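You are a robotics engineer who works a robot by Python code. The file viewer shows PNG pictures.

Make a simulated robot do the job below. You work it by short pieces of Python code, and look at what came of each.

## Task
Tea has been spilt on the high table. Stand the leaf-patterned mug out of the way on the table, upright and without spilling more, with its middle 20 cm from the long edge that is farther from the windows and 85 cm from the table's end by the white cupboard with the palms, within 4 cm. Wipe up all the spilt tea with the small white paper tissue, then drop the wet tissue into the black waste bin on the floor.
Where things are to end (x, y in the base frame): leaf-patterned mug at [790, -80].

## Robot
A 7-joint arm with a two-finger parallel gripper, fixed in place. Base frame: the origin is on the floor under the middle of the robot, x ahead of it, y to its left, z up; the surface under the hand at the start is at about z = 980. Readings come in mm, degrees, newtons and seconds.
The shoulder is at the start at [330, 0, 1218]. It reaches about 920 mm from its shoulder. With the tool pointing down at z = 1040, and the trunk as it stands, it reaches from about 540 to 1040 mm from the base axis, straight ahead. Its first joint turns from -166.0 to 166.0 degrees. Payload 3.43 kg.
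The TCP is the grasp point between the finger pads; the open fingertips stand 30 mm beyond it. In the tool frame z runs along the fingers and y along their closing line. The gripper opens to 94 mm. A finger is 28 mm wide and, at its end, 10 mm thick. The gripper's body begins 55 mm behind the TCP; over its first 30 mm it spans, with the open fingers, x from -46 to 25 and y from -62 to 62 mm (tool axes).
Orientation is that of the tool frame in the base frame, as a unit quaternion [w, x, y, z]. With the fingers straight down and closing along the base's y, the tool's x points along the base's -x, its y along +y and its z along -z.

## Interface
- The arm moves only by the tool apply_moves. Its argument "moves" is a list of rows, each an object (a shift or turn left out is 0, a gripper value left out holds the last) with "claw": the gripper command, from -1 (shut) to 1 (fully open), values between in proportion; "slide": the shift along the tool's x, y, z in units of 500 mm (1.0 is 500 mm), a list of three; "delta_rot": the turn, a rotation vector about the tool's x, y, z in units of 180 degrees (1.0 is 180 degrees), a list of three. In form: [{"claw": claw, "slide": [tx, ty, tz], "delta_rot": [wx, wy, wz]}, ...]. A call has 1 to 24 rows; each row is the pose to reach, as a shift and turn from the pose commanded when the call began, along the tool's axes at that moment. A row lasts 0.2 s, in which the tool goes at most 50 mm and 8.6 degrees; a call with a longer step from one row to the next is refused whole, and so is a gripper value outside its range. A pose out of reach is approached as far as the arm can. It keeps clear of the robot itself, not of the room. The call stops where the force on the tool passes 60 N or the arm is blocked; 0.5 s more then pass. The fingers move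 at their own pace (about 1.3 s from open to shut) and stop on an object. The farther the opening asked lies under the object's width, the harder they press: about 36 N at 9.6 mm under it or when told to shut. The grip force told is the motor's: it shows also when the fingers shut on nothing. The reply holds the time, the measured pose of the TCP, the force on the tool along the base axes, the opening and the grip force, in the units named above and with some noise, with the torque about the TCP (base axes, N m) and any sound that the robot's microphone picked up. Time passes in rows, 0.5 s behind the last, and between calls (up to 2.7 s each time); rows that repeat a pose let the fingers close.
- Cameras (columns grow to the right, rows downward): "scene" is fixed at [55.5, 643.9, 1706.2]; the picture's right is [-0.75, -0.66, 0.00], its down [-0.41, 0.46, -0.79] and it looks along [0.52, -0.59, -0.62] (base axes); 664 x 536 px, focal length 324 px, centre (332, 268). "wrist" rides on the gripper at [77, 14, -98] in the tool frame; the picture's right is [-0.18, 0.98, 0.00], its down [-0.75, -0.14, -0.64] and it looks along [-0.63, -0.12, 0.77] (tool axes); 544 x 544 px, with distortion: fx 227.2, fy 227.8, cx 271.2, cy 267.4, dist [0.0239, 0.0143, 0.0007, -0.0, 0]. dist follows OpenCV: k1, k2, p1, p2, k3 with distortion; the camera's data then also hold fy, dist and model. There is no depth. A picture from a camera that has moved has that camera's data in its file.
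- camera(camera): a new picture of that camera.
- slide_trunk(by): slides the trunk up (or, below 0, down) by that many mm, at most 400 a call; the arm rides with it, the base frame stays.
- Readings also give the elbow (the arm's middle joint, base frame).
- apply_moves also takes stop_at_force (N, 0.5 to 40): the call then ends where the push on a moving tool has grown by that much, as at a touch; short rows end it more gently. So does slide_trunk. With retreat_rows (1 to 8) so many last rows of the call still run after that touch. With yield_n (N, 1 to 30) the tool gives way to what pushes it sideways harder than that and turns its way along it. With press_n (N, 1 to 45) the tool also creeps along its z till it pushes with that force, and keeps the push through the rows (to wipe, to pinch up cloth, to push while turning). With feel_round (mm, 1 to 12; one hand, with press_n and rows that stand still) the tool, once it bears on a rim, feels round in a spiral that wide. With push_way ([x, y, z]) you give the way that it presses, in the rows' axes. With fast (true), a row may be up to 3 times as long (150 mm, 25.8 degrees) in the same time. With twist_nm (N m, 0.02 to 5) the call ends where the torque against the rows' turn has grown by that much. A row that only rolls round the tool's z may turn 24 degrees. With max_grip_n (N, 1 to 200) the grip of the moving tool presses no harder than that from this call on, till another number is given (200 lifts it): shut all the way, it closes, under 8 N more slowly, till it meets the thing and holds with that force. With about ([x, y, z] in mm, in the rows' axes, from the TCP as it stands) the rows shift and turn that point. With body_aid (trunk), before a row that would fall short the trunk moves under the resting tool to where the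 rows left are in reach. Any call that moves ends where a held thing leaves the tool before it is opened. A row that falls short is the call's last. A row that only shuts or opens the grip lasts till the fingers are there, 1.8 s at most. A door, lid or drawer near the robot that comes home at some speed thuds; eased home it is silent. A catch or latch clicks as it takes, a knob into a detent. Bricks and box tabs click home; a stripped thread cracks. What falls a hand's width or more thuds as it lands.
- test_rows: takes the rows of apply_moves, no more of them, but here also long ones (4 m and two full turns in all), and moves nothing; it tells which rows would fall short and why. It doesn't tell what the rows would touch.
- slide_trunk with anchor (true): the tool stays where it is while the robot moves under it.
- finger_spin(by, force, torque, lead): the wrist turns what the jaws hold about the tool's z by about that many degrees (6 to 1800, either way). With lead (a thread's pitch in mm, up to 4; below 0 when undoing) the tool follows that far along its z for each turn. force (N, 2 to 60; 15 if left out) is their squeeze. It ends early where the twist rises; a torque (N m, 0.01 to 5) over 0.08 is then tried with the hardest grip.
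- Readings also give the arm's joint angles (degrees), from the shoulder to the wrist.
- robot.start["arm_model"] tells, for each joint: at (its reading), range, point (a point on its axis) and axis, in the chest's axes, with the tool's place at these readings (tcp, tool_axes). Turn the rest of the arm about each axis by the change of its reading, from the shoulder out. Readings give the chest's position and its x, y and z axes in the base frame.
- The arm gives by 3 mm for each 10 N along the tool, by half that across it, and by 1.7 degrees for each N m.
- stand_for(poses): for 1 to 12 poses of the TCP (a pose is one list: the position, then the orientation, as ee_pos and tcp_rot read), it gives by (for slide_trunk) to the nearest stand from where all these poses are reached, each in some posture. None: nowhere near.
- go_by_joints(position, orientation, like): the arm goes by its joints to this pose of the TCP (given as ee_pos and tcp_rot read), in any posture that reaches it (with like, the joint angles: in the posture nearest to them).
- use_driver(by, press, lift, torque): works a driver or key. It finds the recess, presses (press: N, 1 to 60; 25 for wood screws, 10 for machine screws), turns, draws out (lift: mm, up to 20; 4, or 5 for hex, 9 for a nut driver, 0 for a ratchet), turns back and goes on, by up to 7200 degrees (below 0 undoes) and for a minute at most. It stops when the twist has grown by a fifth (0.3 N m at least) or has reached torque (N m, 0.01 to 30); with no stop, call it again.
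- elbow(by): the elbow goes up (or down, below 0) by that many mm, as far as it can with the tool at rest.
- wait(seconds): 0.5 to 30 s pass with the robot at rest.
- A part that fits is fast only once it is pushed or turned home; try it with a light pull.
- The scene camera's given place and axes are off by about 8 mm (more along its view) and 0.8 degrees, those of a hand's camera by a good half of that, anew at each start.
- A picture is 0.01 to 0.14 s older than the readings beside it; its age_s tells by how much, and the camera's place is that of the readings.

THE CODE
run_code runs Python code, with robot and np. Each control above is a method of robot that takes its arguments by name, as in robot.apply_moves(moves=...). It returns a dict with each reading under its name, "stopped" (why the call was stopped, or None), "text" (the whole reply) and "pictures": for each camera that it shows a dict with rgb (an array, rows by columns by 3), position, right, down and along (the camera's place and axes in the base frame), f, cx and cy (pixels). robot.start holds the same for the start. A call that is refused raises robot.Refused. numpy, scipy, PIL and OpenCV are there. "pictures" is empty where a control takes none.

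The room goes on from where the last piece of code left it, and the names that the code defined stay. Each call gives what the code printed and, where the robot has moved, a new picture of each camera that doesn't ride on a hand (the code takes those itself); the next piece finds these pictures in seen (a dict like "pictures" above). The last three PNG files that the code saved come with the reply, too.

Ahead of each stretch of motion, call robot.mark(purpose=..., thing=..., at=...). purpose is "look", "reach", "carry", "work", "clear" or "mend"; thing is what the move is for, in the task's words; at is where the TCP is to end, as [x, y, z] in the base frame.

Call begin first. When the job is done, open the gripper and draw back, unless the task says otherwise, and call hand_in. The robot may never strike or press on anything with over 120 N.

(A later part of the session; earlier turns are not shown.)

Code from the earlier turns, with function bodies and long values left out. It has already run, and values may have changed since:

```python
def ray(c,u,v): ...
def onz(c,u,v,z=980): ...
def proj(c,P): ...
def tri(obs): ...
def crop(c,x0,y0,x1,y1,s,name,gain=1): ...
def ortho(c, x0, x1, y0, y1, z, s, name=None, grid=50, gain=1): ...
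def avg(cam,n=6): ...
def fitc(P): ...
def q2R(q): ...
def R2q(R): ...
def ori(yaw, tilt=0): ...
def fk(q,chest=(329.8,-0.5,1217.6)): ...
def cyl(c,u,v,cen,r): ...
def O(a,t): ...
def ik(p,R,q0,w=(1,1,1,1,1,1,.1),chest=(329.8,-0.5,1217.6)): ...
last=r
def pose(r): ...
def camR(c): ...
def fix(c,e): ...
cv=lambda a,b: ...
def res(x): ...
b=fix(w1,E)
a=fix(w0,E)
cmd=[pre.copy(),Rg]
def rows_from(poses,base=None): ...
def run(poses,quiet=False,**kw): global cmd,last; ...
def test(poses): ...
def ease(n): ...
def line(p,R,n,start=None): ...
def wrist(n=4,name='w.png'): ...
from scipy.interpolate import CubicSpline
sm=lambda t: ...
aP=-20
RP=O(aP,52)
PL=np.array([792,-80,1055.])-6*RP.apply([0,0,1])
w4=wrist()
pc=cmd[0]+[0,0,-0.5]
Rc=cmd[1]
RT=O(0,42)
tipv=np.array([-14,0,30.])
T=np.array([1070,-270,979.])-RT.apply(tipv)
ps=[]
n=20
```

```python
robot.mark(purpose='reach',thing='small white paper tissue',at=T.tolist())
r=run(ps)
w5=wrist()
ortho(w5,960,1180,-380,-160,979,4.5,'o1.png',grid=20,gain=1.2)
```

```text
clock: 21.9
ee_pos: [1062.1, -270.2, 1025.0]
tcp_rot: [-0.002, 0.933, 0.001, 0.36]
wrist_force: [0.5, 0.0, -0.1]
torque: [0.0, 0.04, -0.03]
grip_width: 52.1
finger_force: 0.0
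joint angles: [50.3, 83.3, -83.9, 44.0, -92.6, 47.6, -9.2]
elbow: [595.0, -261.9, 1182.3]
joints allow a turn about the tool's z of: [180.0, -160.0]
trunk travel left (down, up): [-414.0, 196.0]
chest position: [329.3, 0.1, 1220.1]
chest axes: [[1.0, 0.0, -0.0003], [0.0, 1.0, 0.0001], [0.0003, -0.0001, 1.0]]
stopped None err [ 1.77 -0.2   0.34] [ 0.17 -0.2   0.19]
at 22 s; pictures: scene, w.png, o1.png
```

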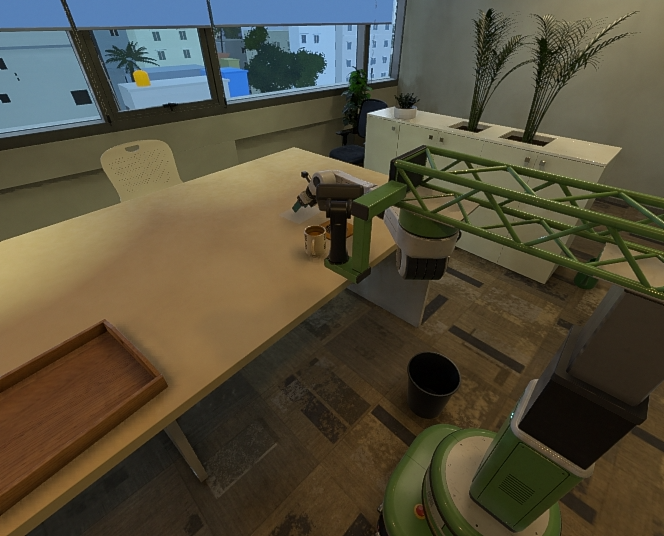

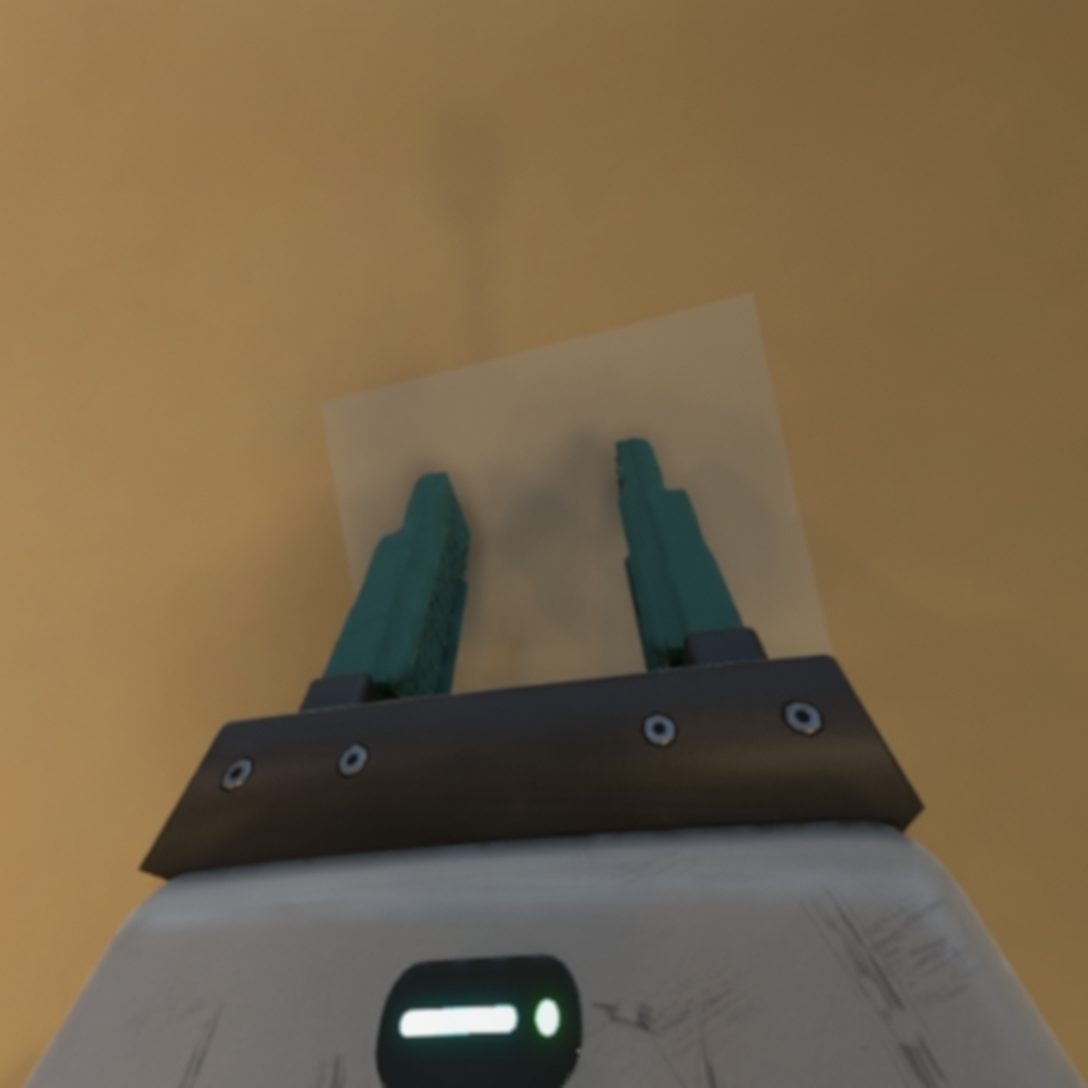

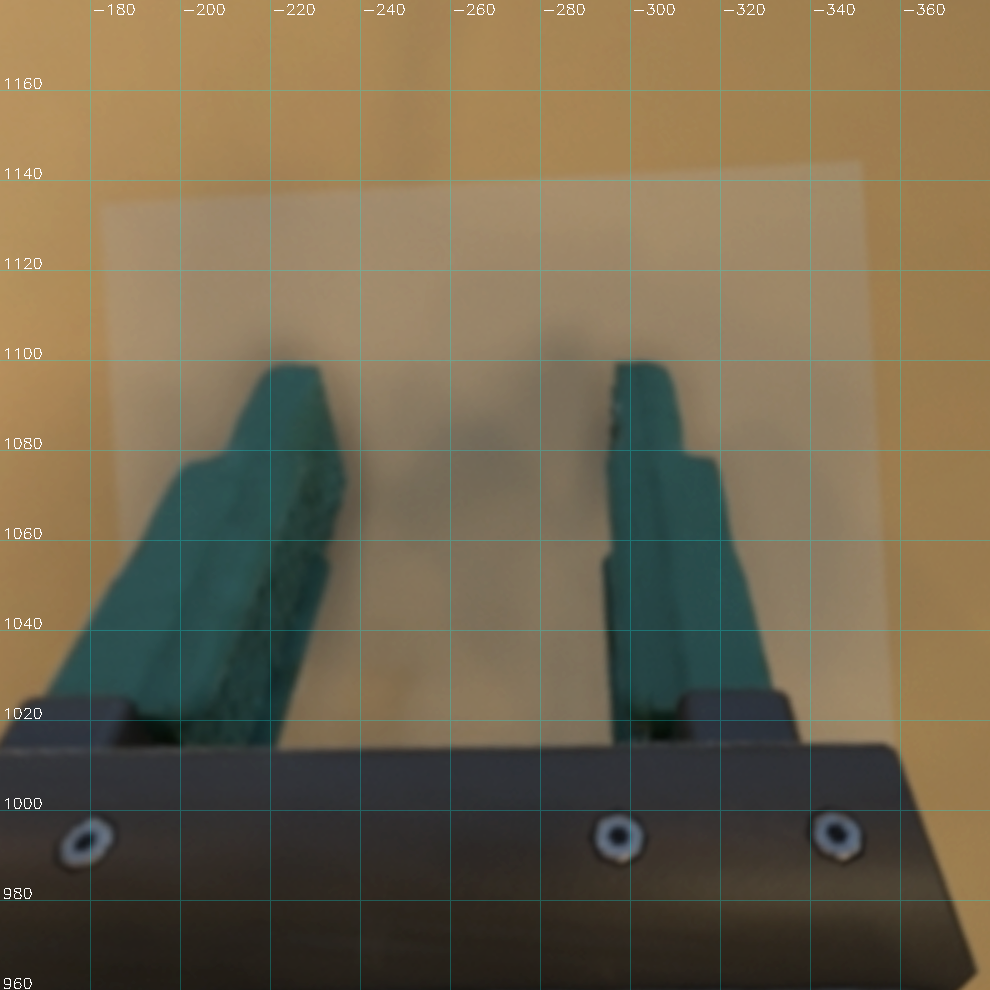

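```python
cmd[0]=cmd[0]+[1.5,0,0]
p=cmd[0].copy()
r=run([(p-[0,0,d],RT) for d in (5,9,12,14,16,18,20,22)],stop_at_force=3)
print('tip z',pose(r)[0]+pose(r)[1].apply(tipv))
```

```text
clock: 23.5
ee_pos: [1062.3, -270.9, 1012.7]
tcp_rot: [-0.002, 0.933, 0.0, 0.361]
wrist_force: [-0.1, -0.2, 1.6]
torque: [-0.02, -0.03, -0.01]
grip_width: 52.1
finger_force: 0.1
joint angles: [50.2, 82.2, -84.2, 43.6, -92.9, 46.5, -9.6]
elbow: [596.1, -260.3, 1174.8]
joints allow a turn about the tool's z of: [180.0, -160.0]
trunk travel left (down, up): [-415.0, 195.0]
chest position: [329.2, 0.1, 1220.1]
chest axes: [[1.0, 0.0, -0.0002], [0.0, 1.0, 0.0001], [0.0002, -0.0001, 1.0]]
stopped in row 6: the force on the tool changed by as much as was asked; the commanded pose now lies on the row's line, as far along as the tool got
stopped stopped in row 6: the force on the tool changed by as much as was asked; the commanded pose now lies on the row's line, as far along as the tool got err [ 0.47 -0.9  10.04] [ 0.21 -0.31  0.08]
tip z [1072.14 -270.77  981.09]
at 24 s; pictures: scene
```

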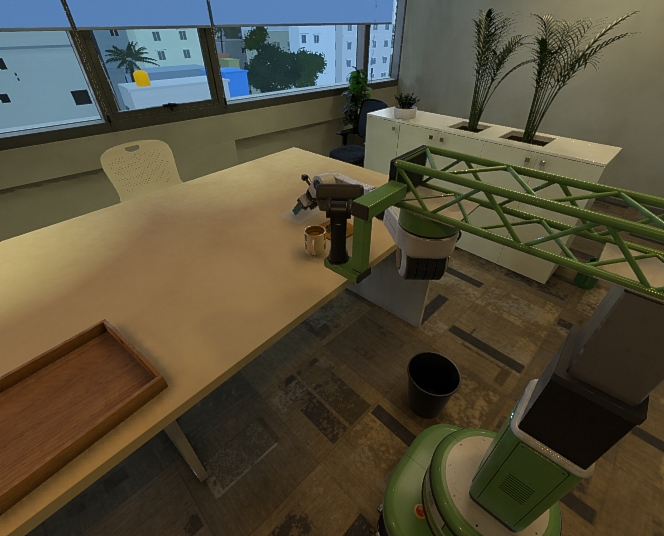

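```python
def down(): return cmd[1].inv().apply([0,0,-1]).tolist()
p,R=cmd
r=run([(p,R),(p,R),(p,R,-1)],press_n=5,push_way=down())
cmd=list(pose(r))
w6=wrist()
crop(w6,150,130,420,360,4,'c0.png',1.4)
```

```text
clock: 25.9
ee_pos: [1062.0, -269.7, 1011.9]
tcp_rot: [0.0, 0.932, 0.0, 0.362]
wrist_force: [-1.1, -0.1, 5.9]
mean force: [0.03, 0.1, 4.55]
torque: [0.03, 0.01, 0.0]
grip_width: 1.8
finger_force: 36.3
joint angles: [50.2, 82.2, -84.3, 43.8, -93.1, 46.2, -9.4]
elbow: [596.1, -260.3, 1174.8]
joints allow a turn about the tool's z of: [180.0, -160.0]
trunk travel left (down, up): [-415.0, 195.0]
chest position: [329.1, 0.2, 1220.2]
chest axes: [[1.0, 0.0001, -0.0001], [-0.0001, 1.0, 0.0], [0.0001, 0.0, 1.0]]
stopped None err [-0.3  1.2 -0.8] [-0.21 -0.15 -0.08]
at 28 s; pictures: scene, w.png, c0.png
```

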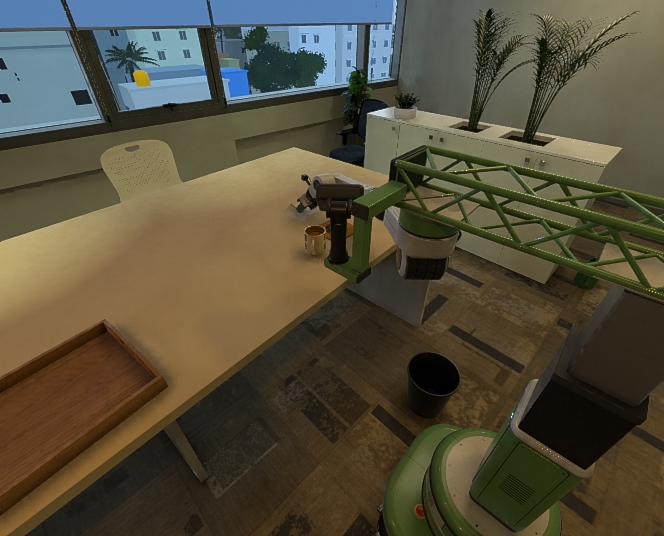

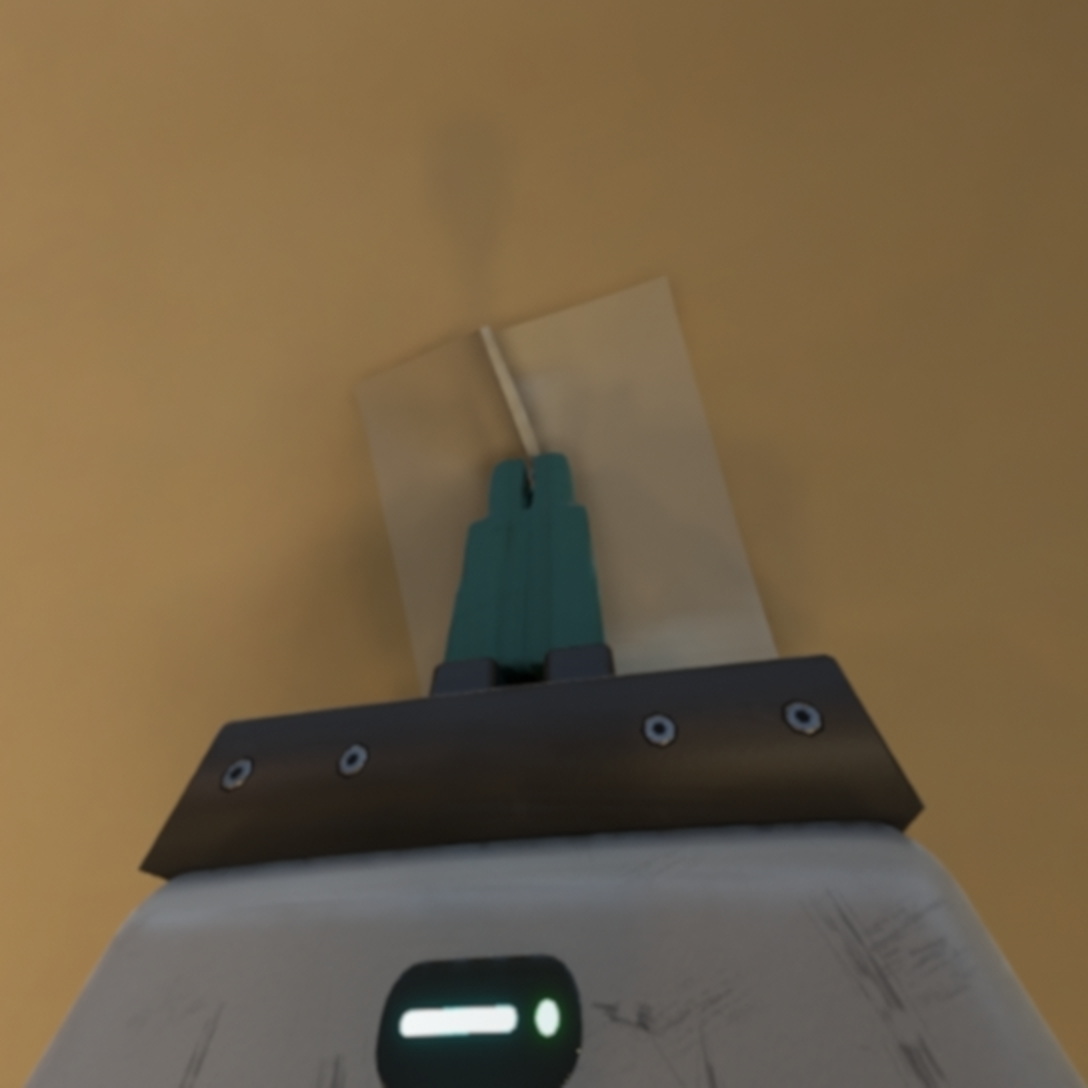

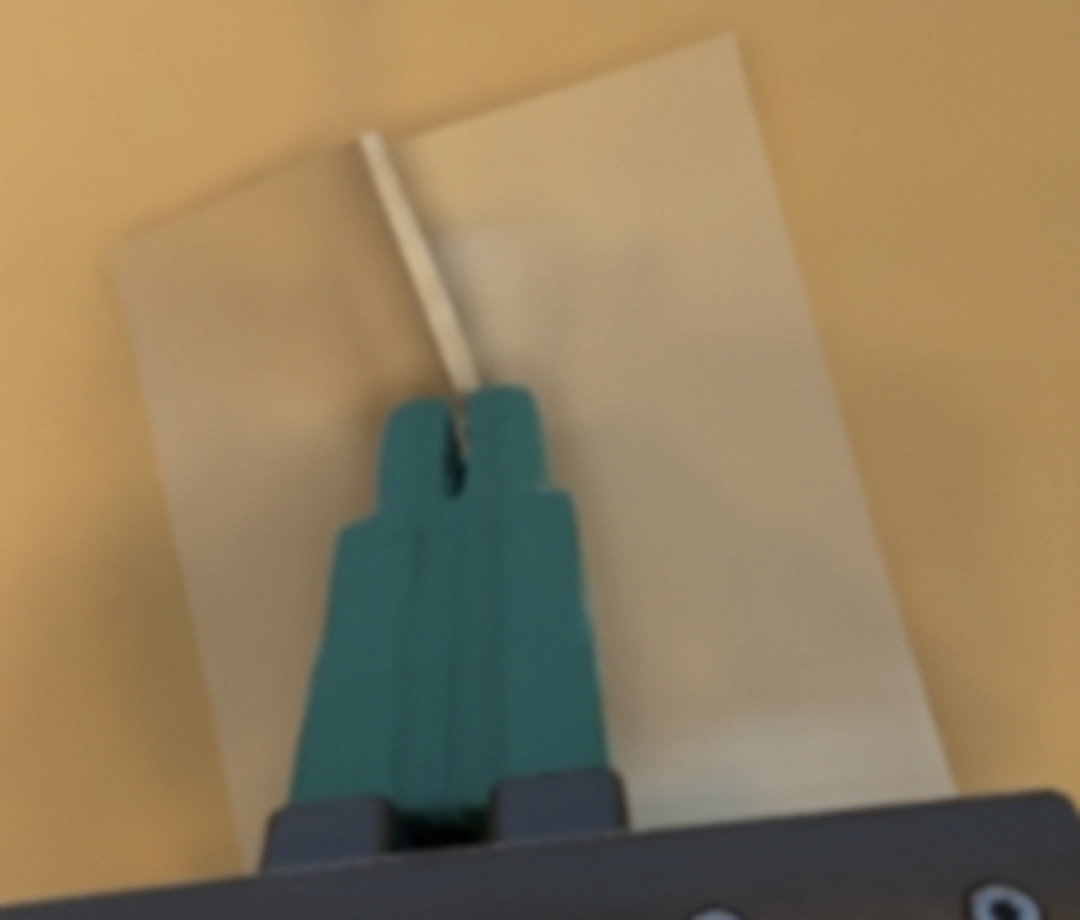

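```python
def tp(x,y,z,a,t=42):
    R=O(a,t);return (np.array([x,y,z],float)-R.apply(tipv),R)
def tip(r=None):
    p,R=pose(r or last);return p+R.apply(tipv)
t0=tip()
ps=[];n=11
for i in range(1,n+1):
    t=i/n;s=sm((t-0.1)/0.9)
    xy=(1-s)**2*t0[:2]+2*s*(1-s)*np.array([1050,-370])+s*s*np.array([995,-445])
    ps.append(tp(*xy,t0[2]+50*sm(t/0.45),-35*s))
test(ps)
robot.mark(purpose='carry',thing='small white paper tissue',at=ps[-1][0].tolist())
r=run(ps)
w7=wrist()
ortho(w7,760,1100,-680,-340,980,3,'o1.png',grid=20,gain=1.2)
```

```text
every row is in reach
clock: 34.4
ee_pos: [989.4, -441.5, 1061.1]
tcp_rot: [0.106, 0.892, -0.28, 0.339]
wrist_force: [0.6, -0.6, -0.6]
torque: [-0.05, 0.03, 0.06]
grip_width: 1.8
finger_force: 35.9
joint angles: [58.8, 91.8, -91.6, 43.1, -103.8, 51.3, 24.8]
elbow: [553.6, -300.2, 1232.1]
joints allow a turn about the tool's z of: [150.0, -190.0]
trunk travel left (down, up): [-415.0, 195.0]
chest position: [329.3, 0.1, 1220.1]
chest axes: [[1.0, 0.0, -0.0002], [0.0, 1.0, 0.0001], [0.0002, -0.0001, 1.0]]
stopped None err [ 2.32 -2.05 -0.88] [0.26 0.3  0.16]
at 35 s; pictures: scene, w.png, o1.png
```

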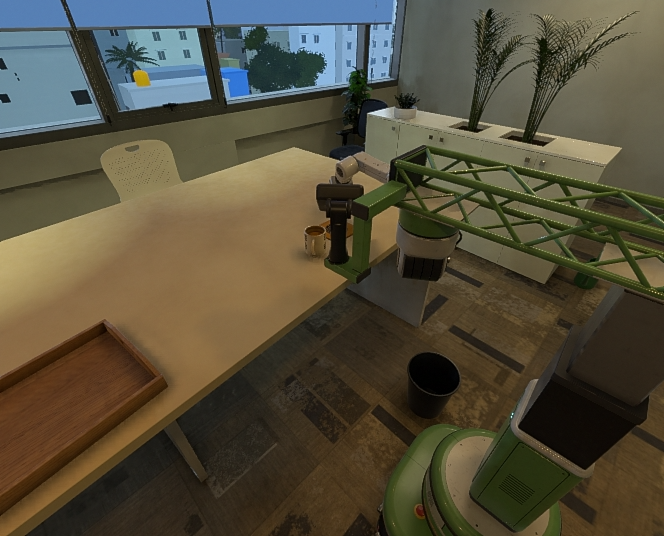

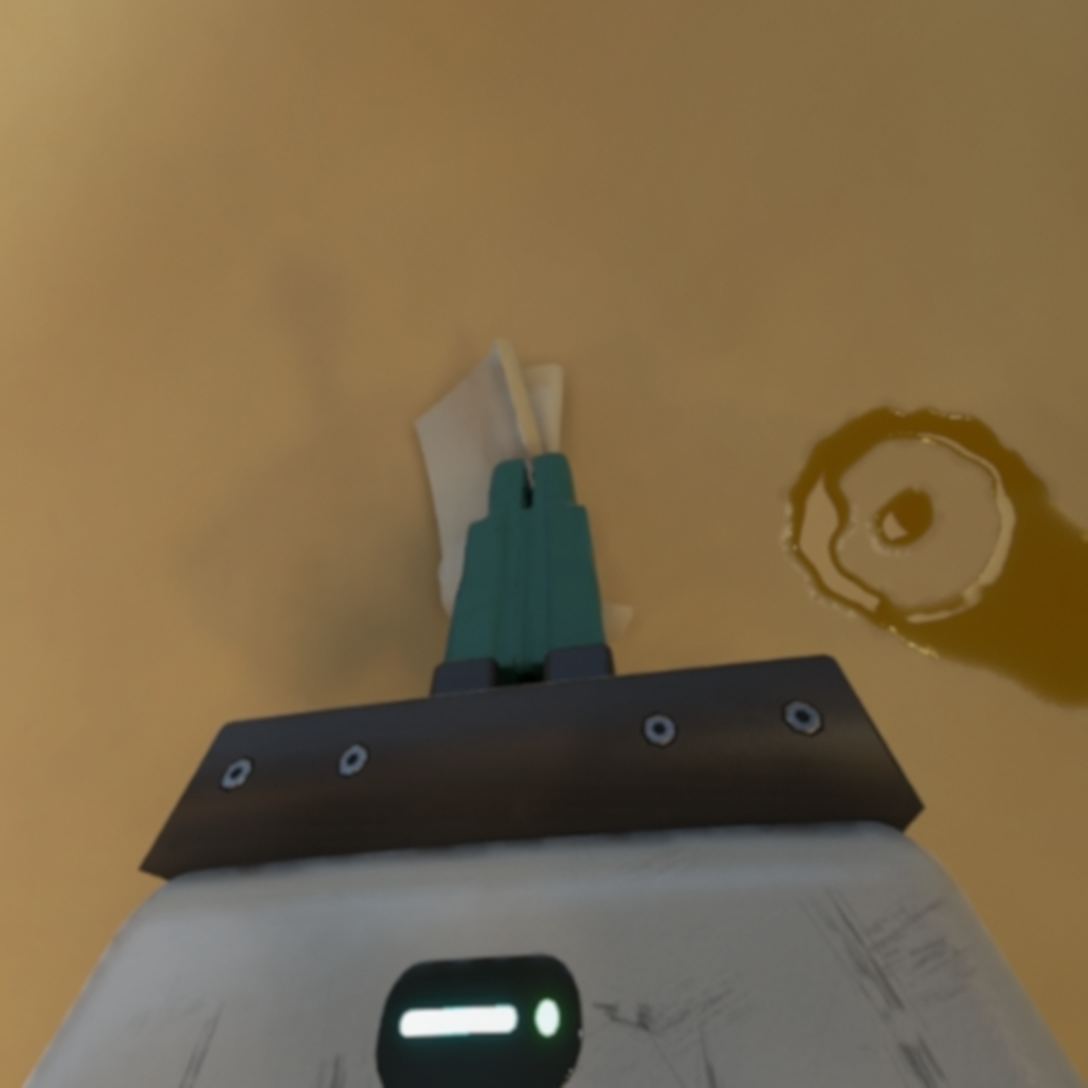

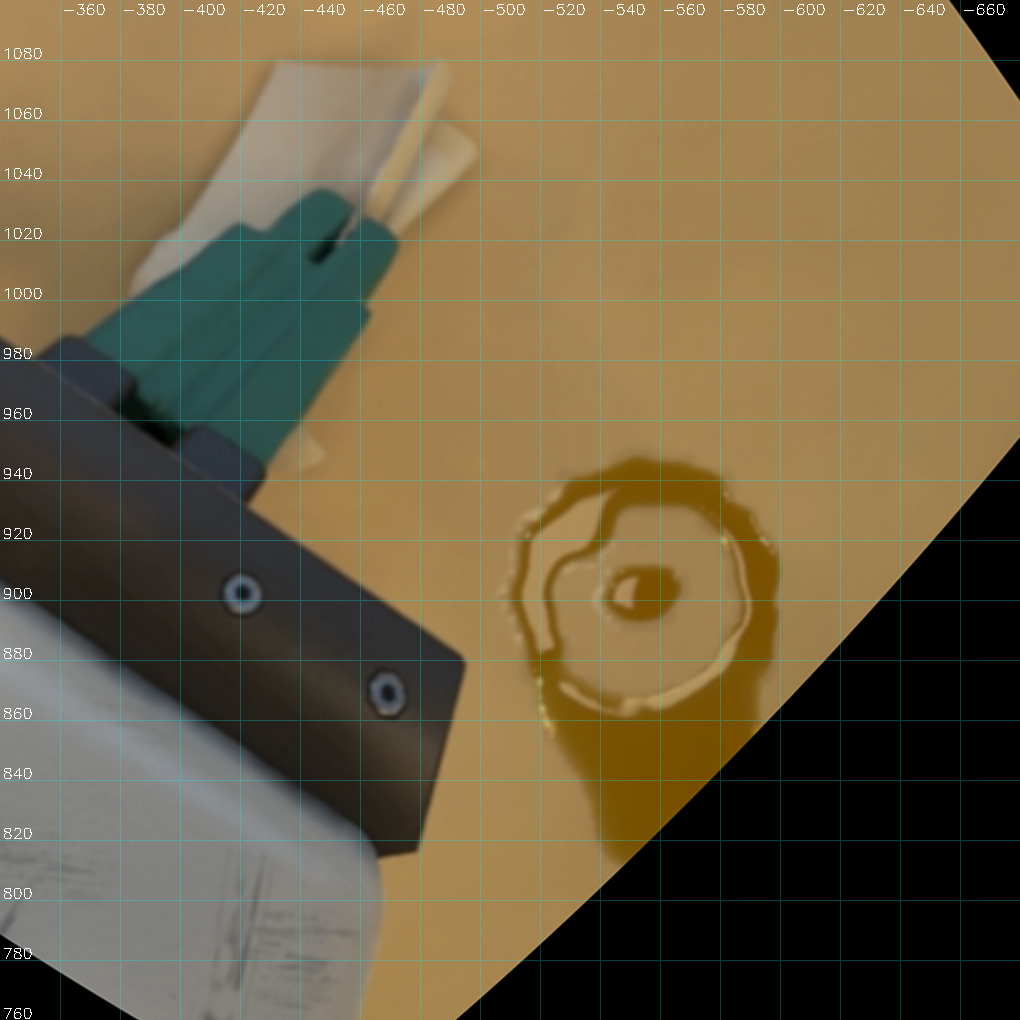

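```python
cmd=list(pose(last))
t0=tip()
t1=np.array([955,-522,985.])
ps=[]
for s in ease(8):
    p=t0+(t1-t0)*s; p[2]=t0[2]+(t1[2]-t0[2])*s**1.3
    ps.append(tp(*p,-35+5*s))
test(ps)
robot.mark(purpose='work',thing='spilt tea',at=tp(775,-572,982,-10)[0].tolist())
r=run(ps);print(tip())
w8=wrist()
ortho(w8,760,1100,-680,-340,980,3,'o1.png',grid=20,gain=1.2)
```

```text
every row is in reach
clock: 36.9
ee_pos: [945.9, -516.3, 1016.7]
tcp_rot: [0.095, 0.902, -0.24, 0.346]
wrist_force: [0.0, -0.4, 0.7]
torque: [0.02, 0.0, 0.0]
grip_width: 1.8
finger_force: 36.0
joint angles: [64.3, 85.0, -87.3, 36.3, -97.2, 45.5, 2.6]
elbow: [519.7, -316.1, 1191.9]
joints allow a turn about the tool's z of: [170.0, -170.0]
trunk travel left (down, up): [-415.0, 195.0]
chest position: [329.2, 0.1, 1220.1]
chest axes: [[1.0, 0.0, -0.0002], [0.0, 1.0, 0.0001], [0.0002, -0.0001, 1.0]]
stopped None err [-0.73  0.87  0.04] [-0.29  0.1   0.08]
[ 954.22 -521.28  985.05]
at 37 s; pictures: scene, w.png, o1.png
```

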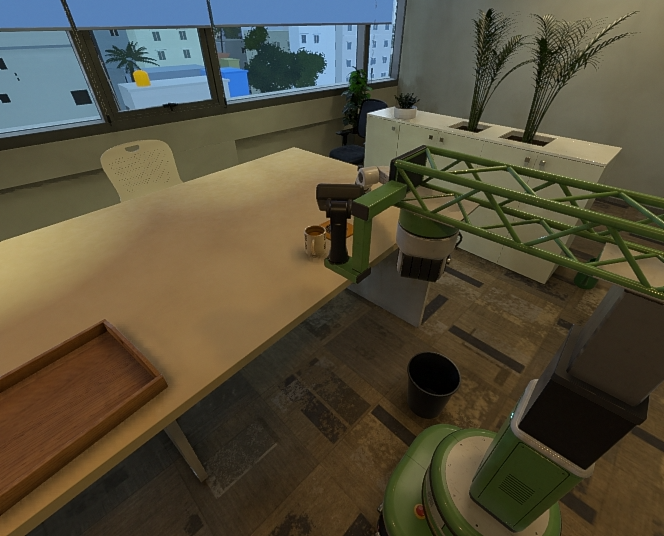

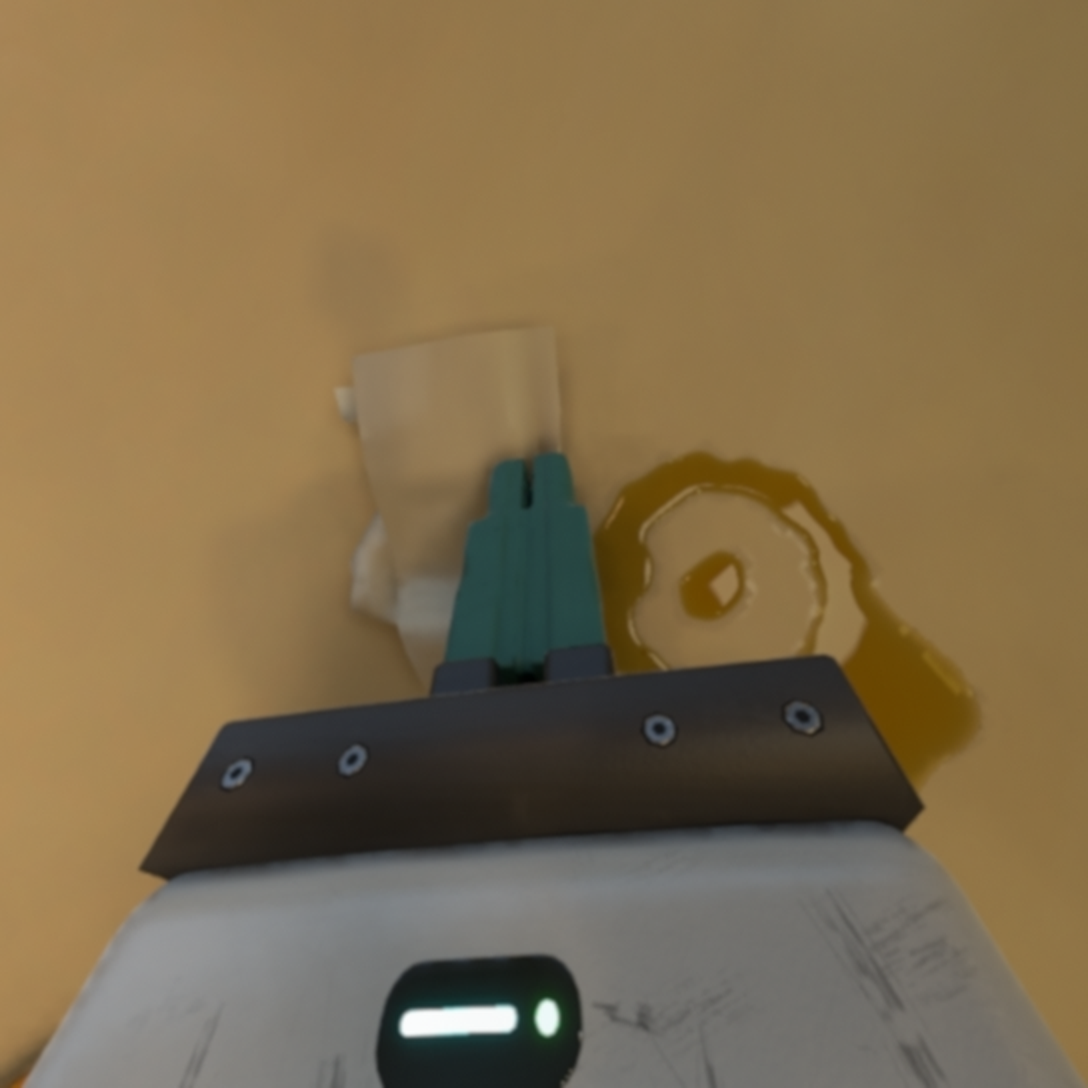

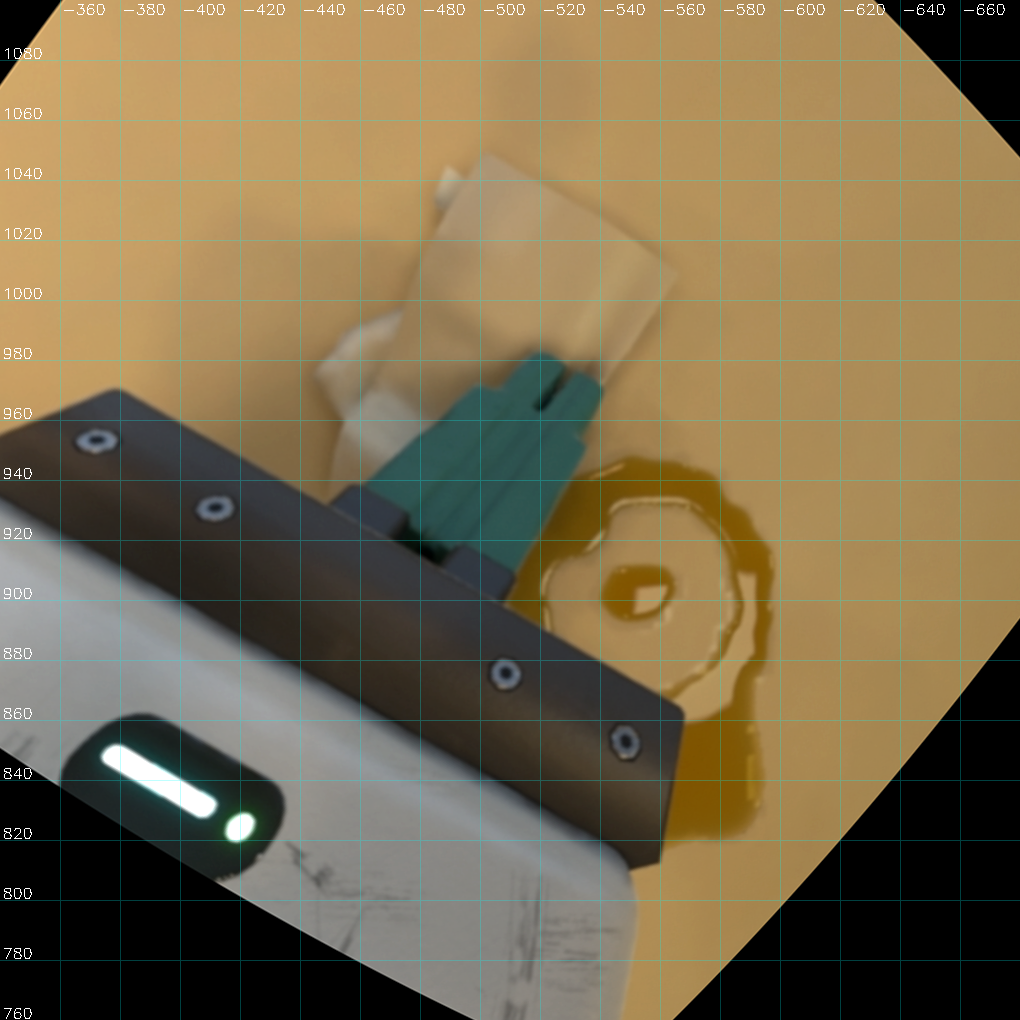

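```python
from scipy.interpolate import PchipInterpolator
def stroke(wp,n,z=None):
    # wp rows: x,y,azimuth ; even spacing along the path
    wp=np.array(wp,float);d=np.r_[0,np.cumsum(np.linalg.norm(np.diff(wp[:,:2],axis=0),axis=1))]
    f=CubicSpline(d,wp,bc_type='natural')
    if z is None: z=(cmd[0]+cmd[1].apply(tipv))[2]
    return [tp(*f(s)[:2],z,f(s)[2]) for s in np.linspace(0,d[-1],n+1)[1:]]
ps=stroke([(955,-522,-30),(932,-545,-46),(900,-556,-62),(860,-561,-72)],24)
test(ps)
r=run(ps,press_n=3,push_way=down());print(tip())
cmd=[np.r_[cmd[0][:2],pose(r)[0][2]],cmd[1]]
w9=wrist(2)
ortho(w9,700,1040,-720,-380,980,3,'o1.png',grid=20,gain=1.2)
```

```text
every row is in reach
clock: 42.4
ee_pos: [857.8, -552.2, 1012.9]
tcp_rot: [0.211, 0.757, -0.545, 0.292]
wrist_force: [1.5, 1.2, 4.0]
torque: [-0.02, -0.05, 0.05]
grip_width: 1.8
finger_force: 35.7
joint angles: [67.9, 93.8, -102.2, 50.2, -117.1, 60.5, 65.2]
elbow: [499.3, -330.5, 1238.6]
joints allow a turn about the tool's z of: [110.0, -240.0]
trunk travel left (down, up): [-415.0, 195.0]
chest position: [329.2, 0.2, 1220.1]
chest axes: [[1.0, 0.0001, -0.0001], [-0.0001, 1.0, 0.0], [0.0001, 0.0, 1.0]]
stopped None err [ 0.79 -0.4  -3.76] [-0.24 -0.01  0.47]
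[ 860.87 -561.51  981.28]
at 42 s; pictures: scene, w.png, o1.png
```

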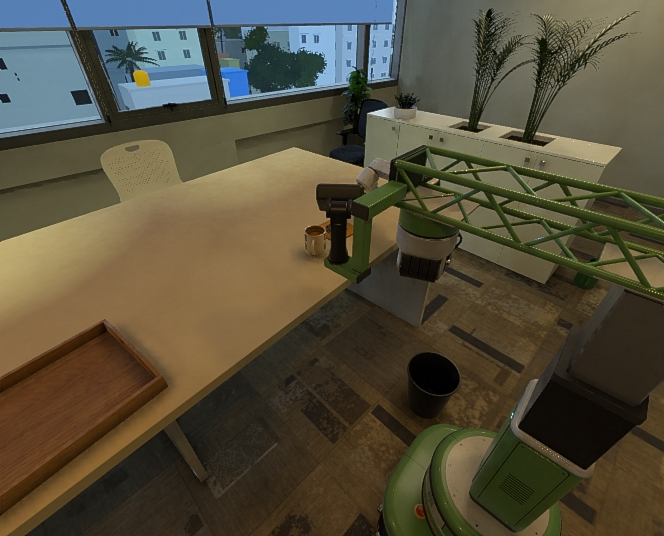

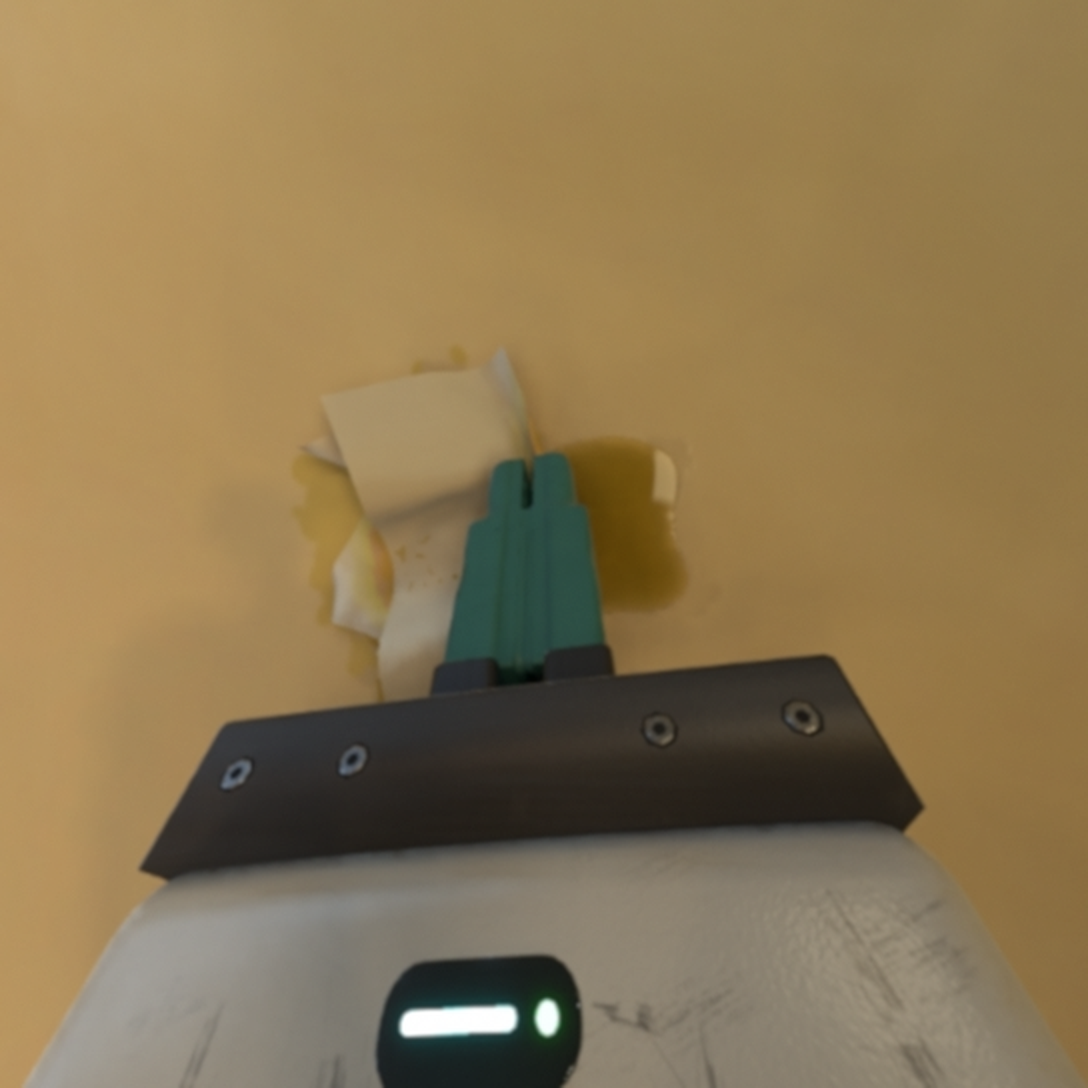

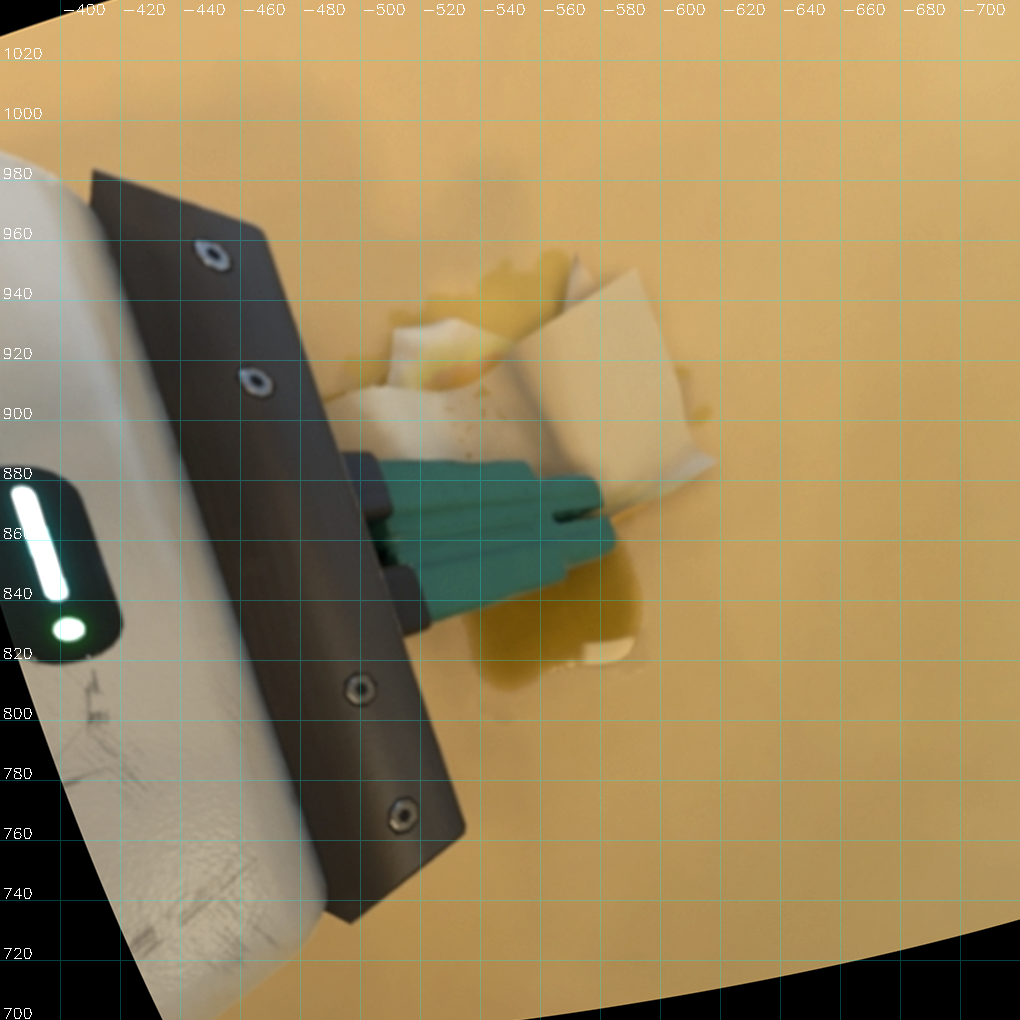

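```python
ps=stroke([(860,-561,-72),(825,-562,-80),(792,-562,-85)],24)
test(ps)
r=run(ps,press_n=3,push_way=down());print(tip())
cmd=[np.r_[cmd[0][:2],pose(r)[0][2]],cmd[1]]
w10=wrist(2)
ortho(w10,700,1040,-720,-380,980,3,'o1.png',grid=20,gain=1.2)
```

```text
every row is in reach
clock: 47.5
ee_pos: [790.2, -551.7, 1012.6]
tcp_rot: [0.242, 0.69, -0.628, 0.267]
wrist_force: [1.8, 0.2, 2.5]
torque: [-0.02, -0.08, 0.08]
grip_width: 1.8
finger_force: 36.6
joint angles: [74.0, 96.8, -104.8, 61.4, -119.2, 69.5, 81.6]
elbow: [464.9, -345.7, 1251.8]
joints allow a turn about the tool's z of: [110.0, -250.0]
trunk travel left (down, up): [-415.0, 195.0]
chest position: [329.1, 0.2, 1220.2]
chest axes: [[1.0, 0.0001, -0.0001], [-0.0001, 1.0, 0.0001], [0.0001, -0.0001, 1.0]]
stopped None err [-0.96  0.67 -0.3 ] [-0.23 -0.1   0.42]
[ 791.17 -561.45  980.98]
at 48 s; pictures: scene, w.png, o1.png
```

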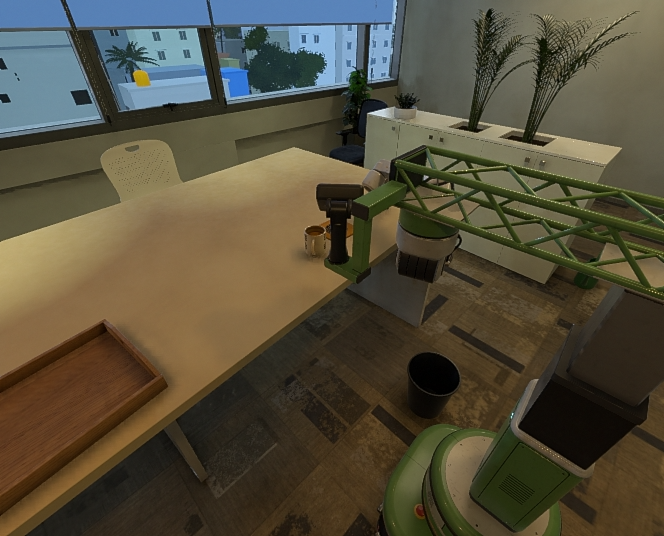

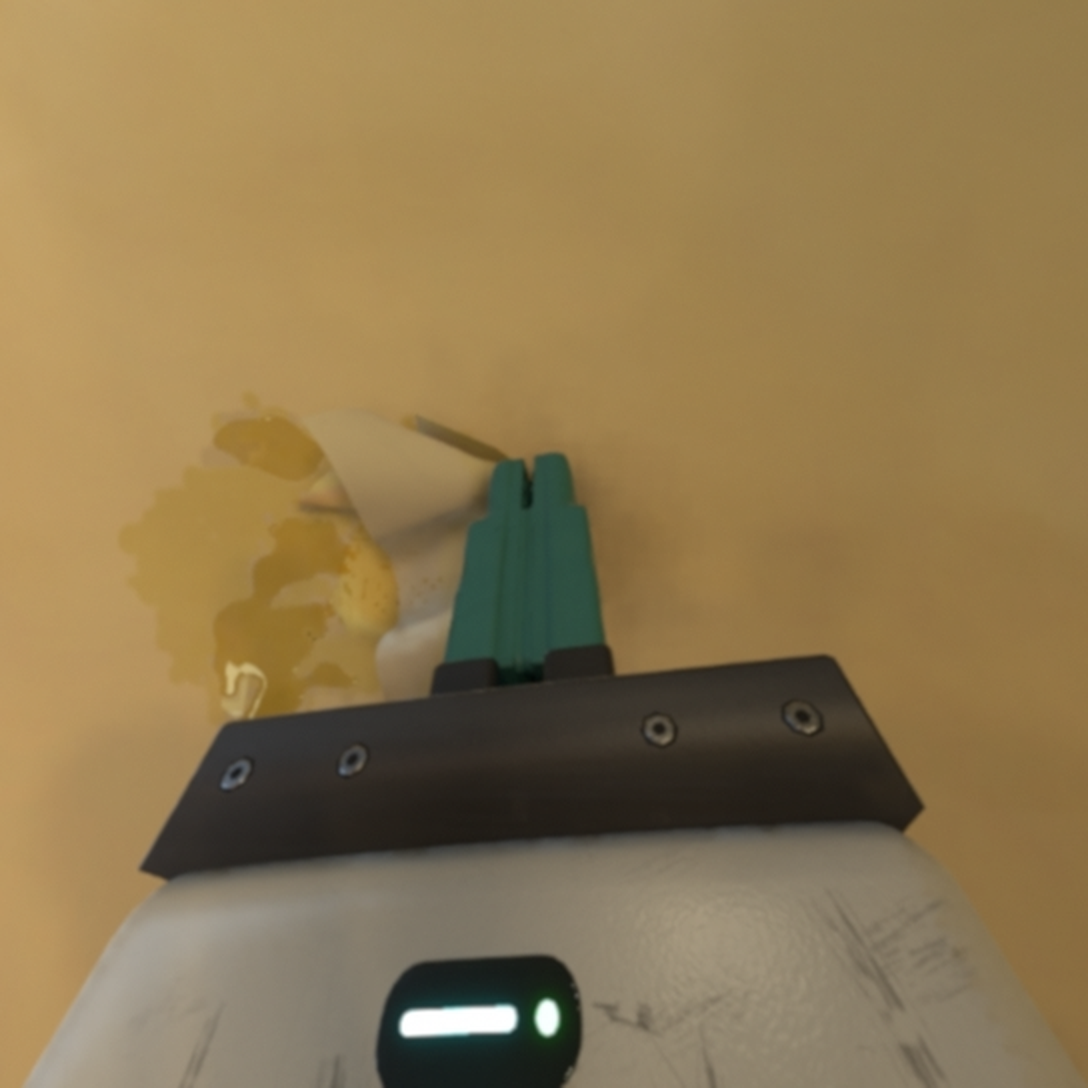

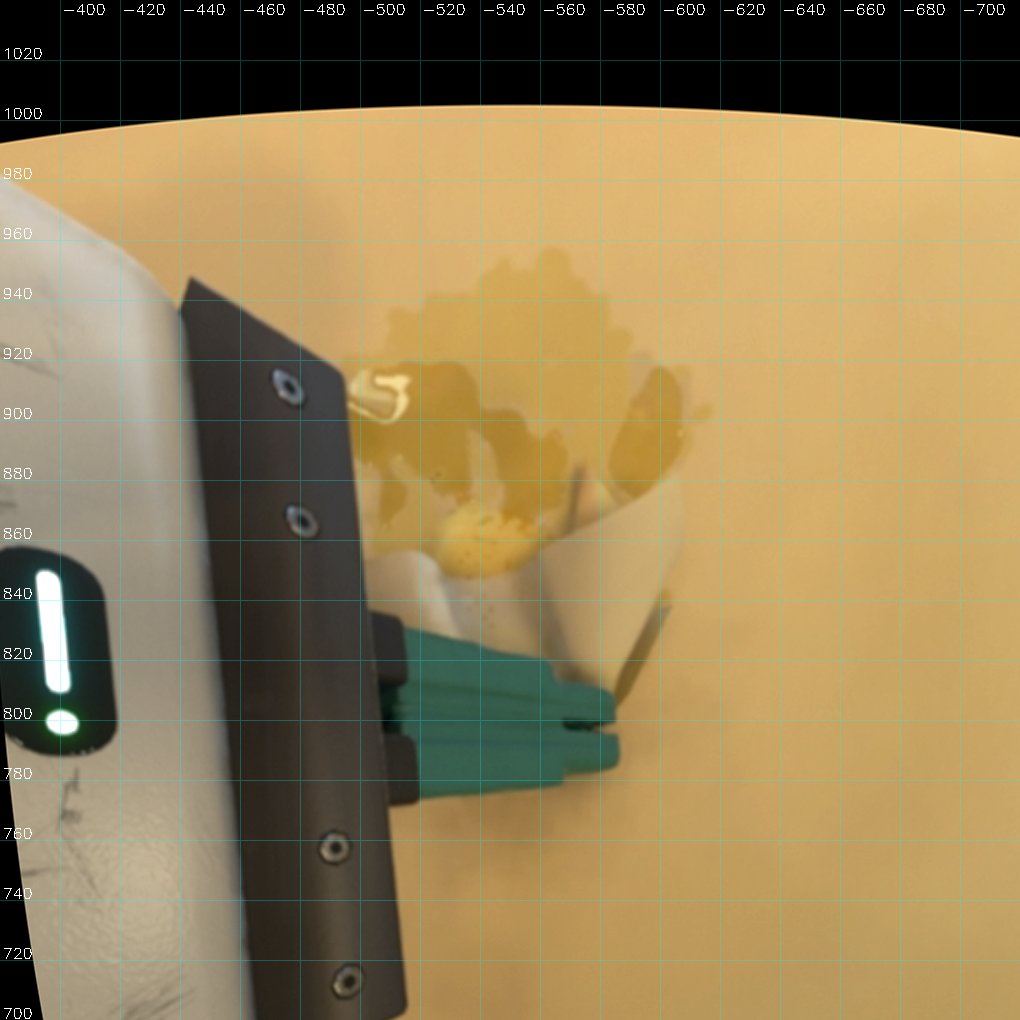

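```python
t0=tip()
ps=[tp(792-40*s,-562+4*s,t0[2]+68*s,-85) for s in ease(7)]
r=run(ps);print(tip())
w11=wrist(2)
ortho(w11,700,1040,-720,-380,980,3,'o1.png',grid=20,gain=1.2)
```

```text
clock: 49.8
ee_pos: [750.9, -548.2, 1079.2]
tcp_rot: [0.242, 0.688, -0.63, 0.266]
wrist_force: [0.1, 0.5, 0.0]
torque: [-0.01, 0.01, 0.05]
grip_width: 1.8
finger_force: 36.1
joint angles: [81.5, 103.9, -101.9, 71.4, -114.9, 73.5, 81.3]
elbow: [421.6, -352.9, 1300.1]
joints allow a turn about the tool's z of: [120.0, -250.0]
trunk travel left (down, up): [-415.0, 195.0]
chest position: [329.2, 0.1, 1220.1]
chest axes: [[1.0, 0.0, -0.0002], [0.0, 1.0, 0.0001], [0.0002, -0.0001, 1.0]]
stopped None err [-0.26  0.17 -1.44] [-0.15 -0.14  0.09]
[ 751.83 -557.91 1047.57]
at 50 s; pictures: scene, w.png, o1.png
```

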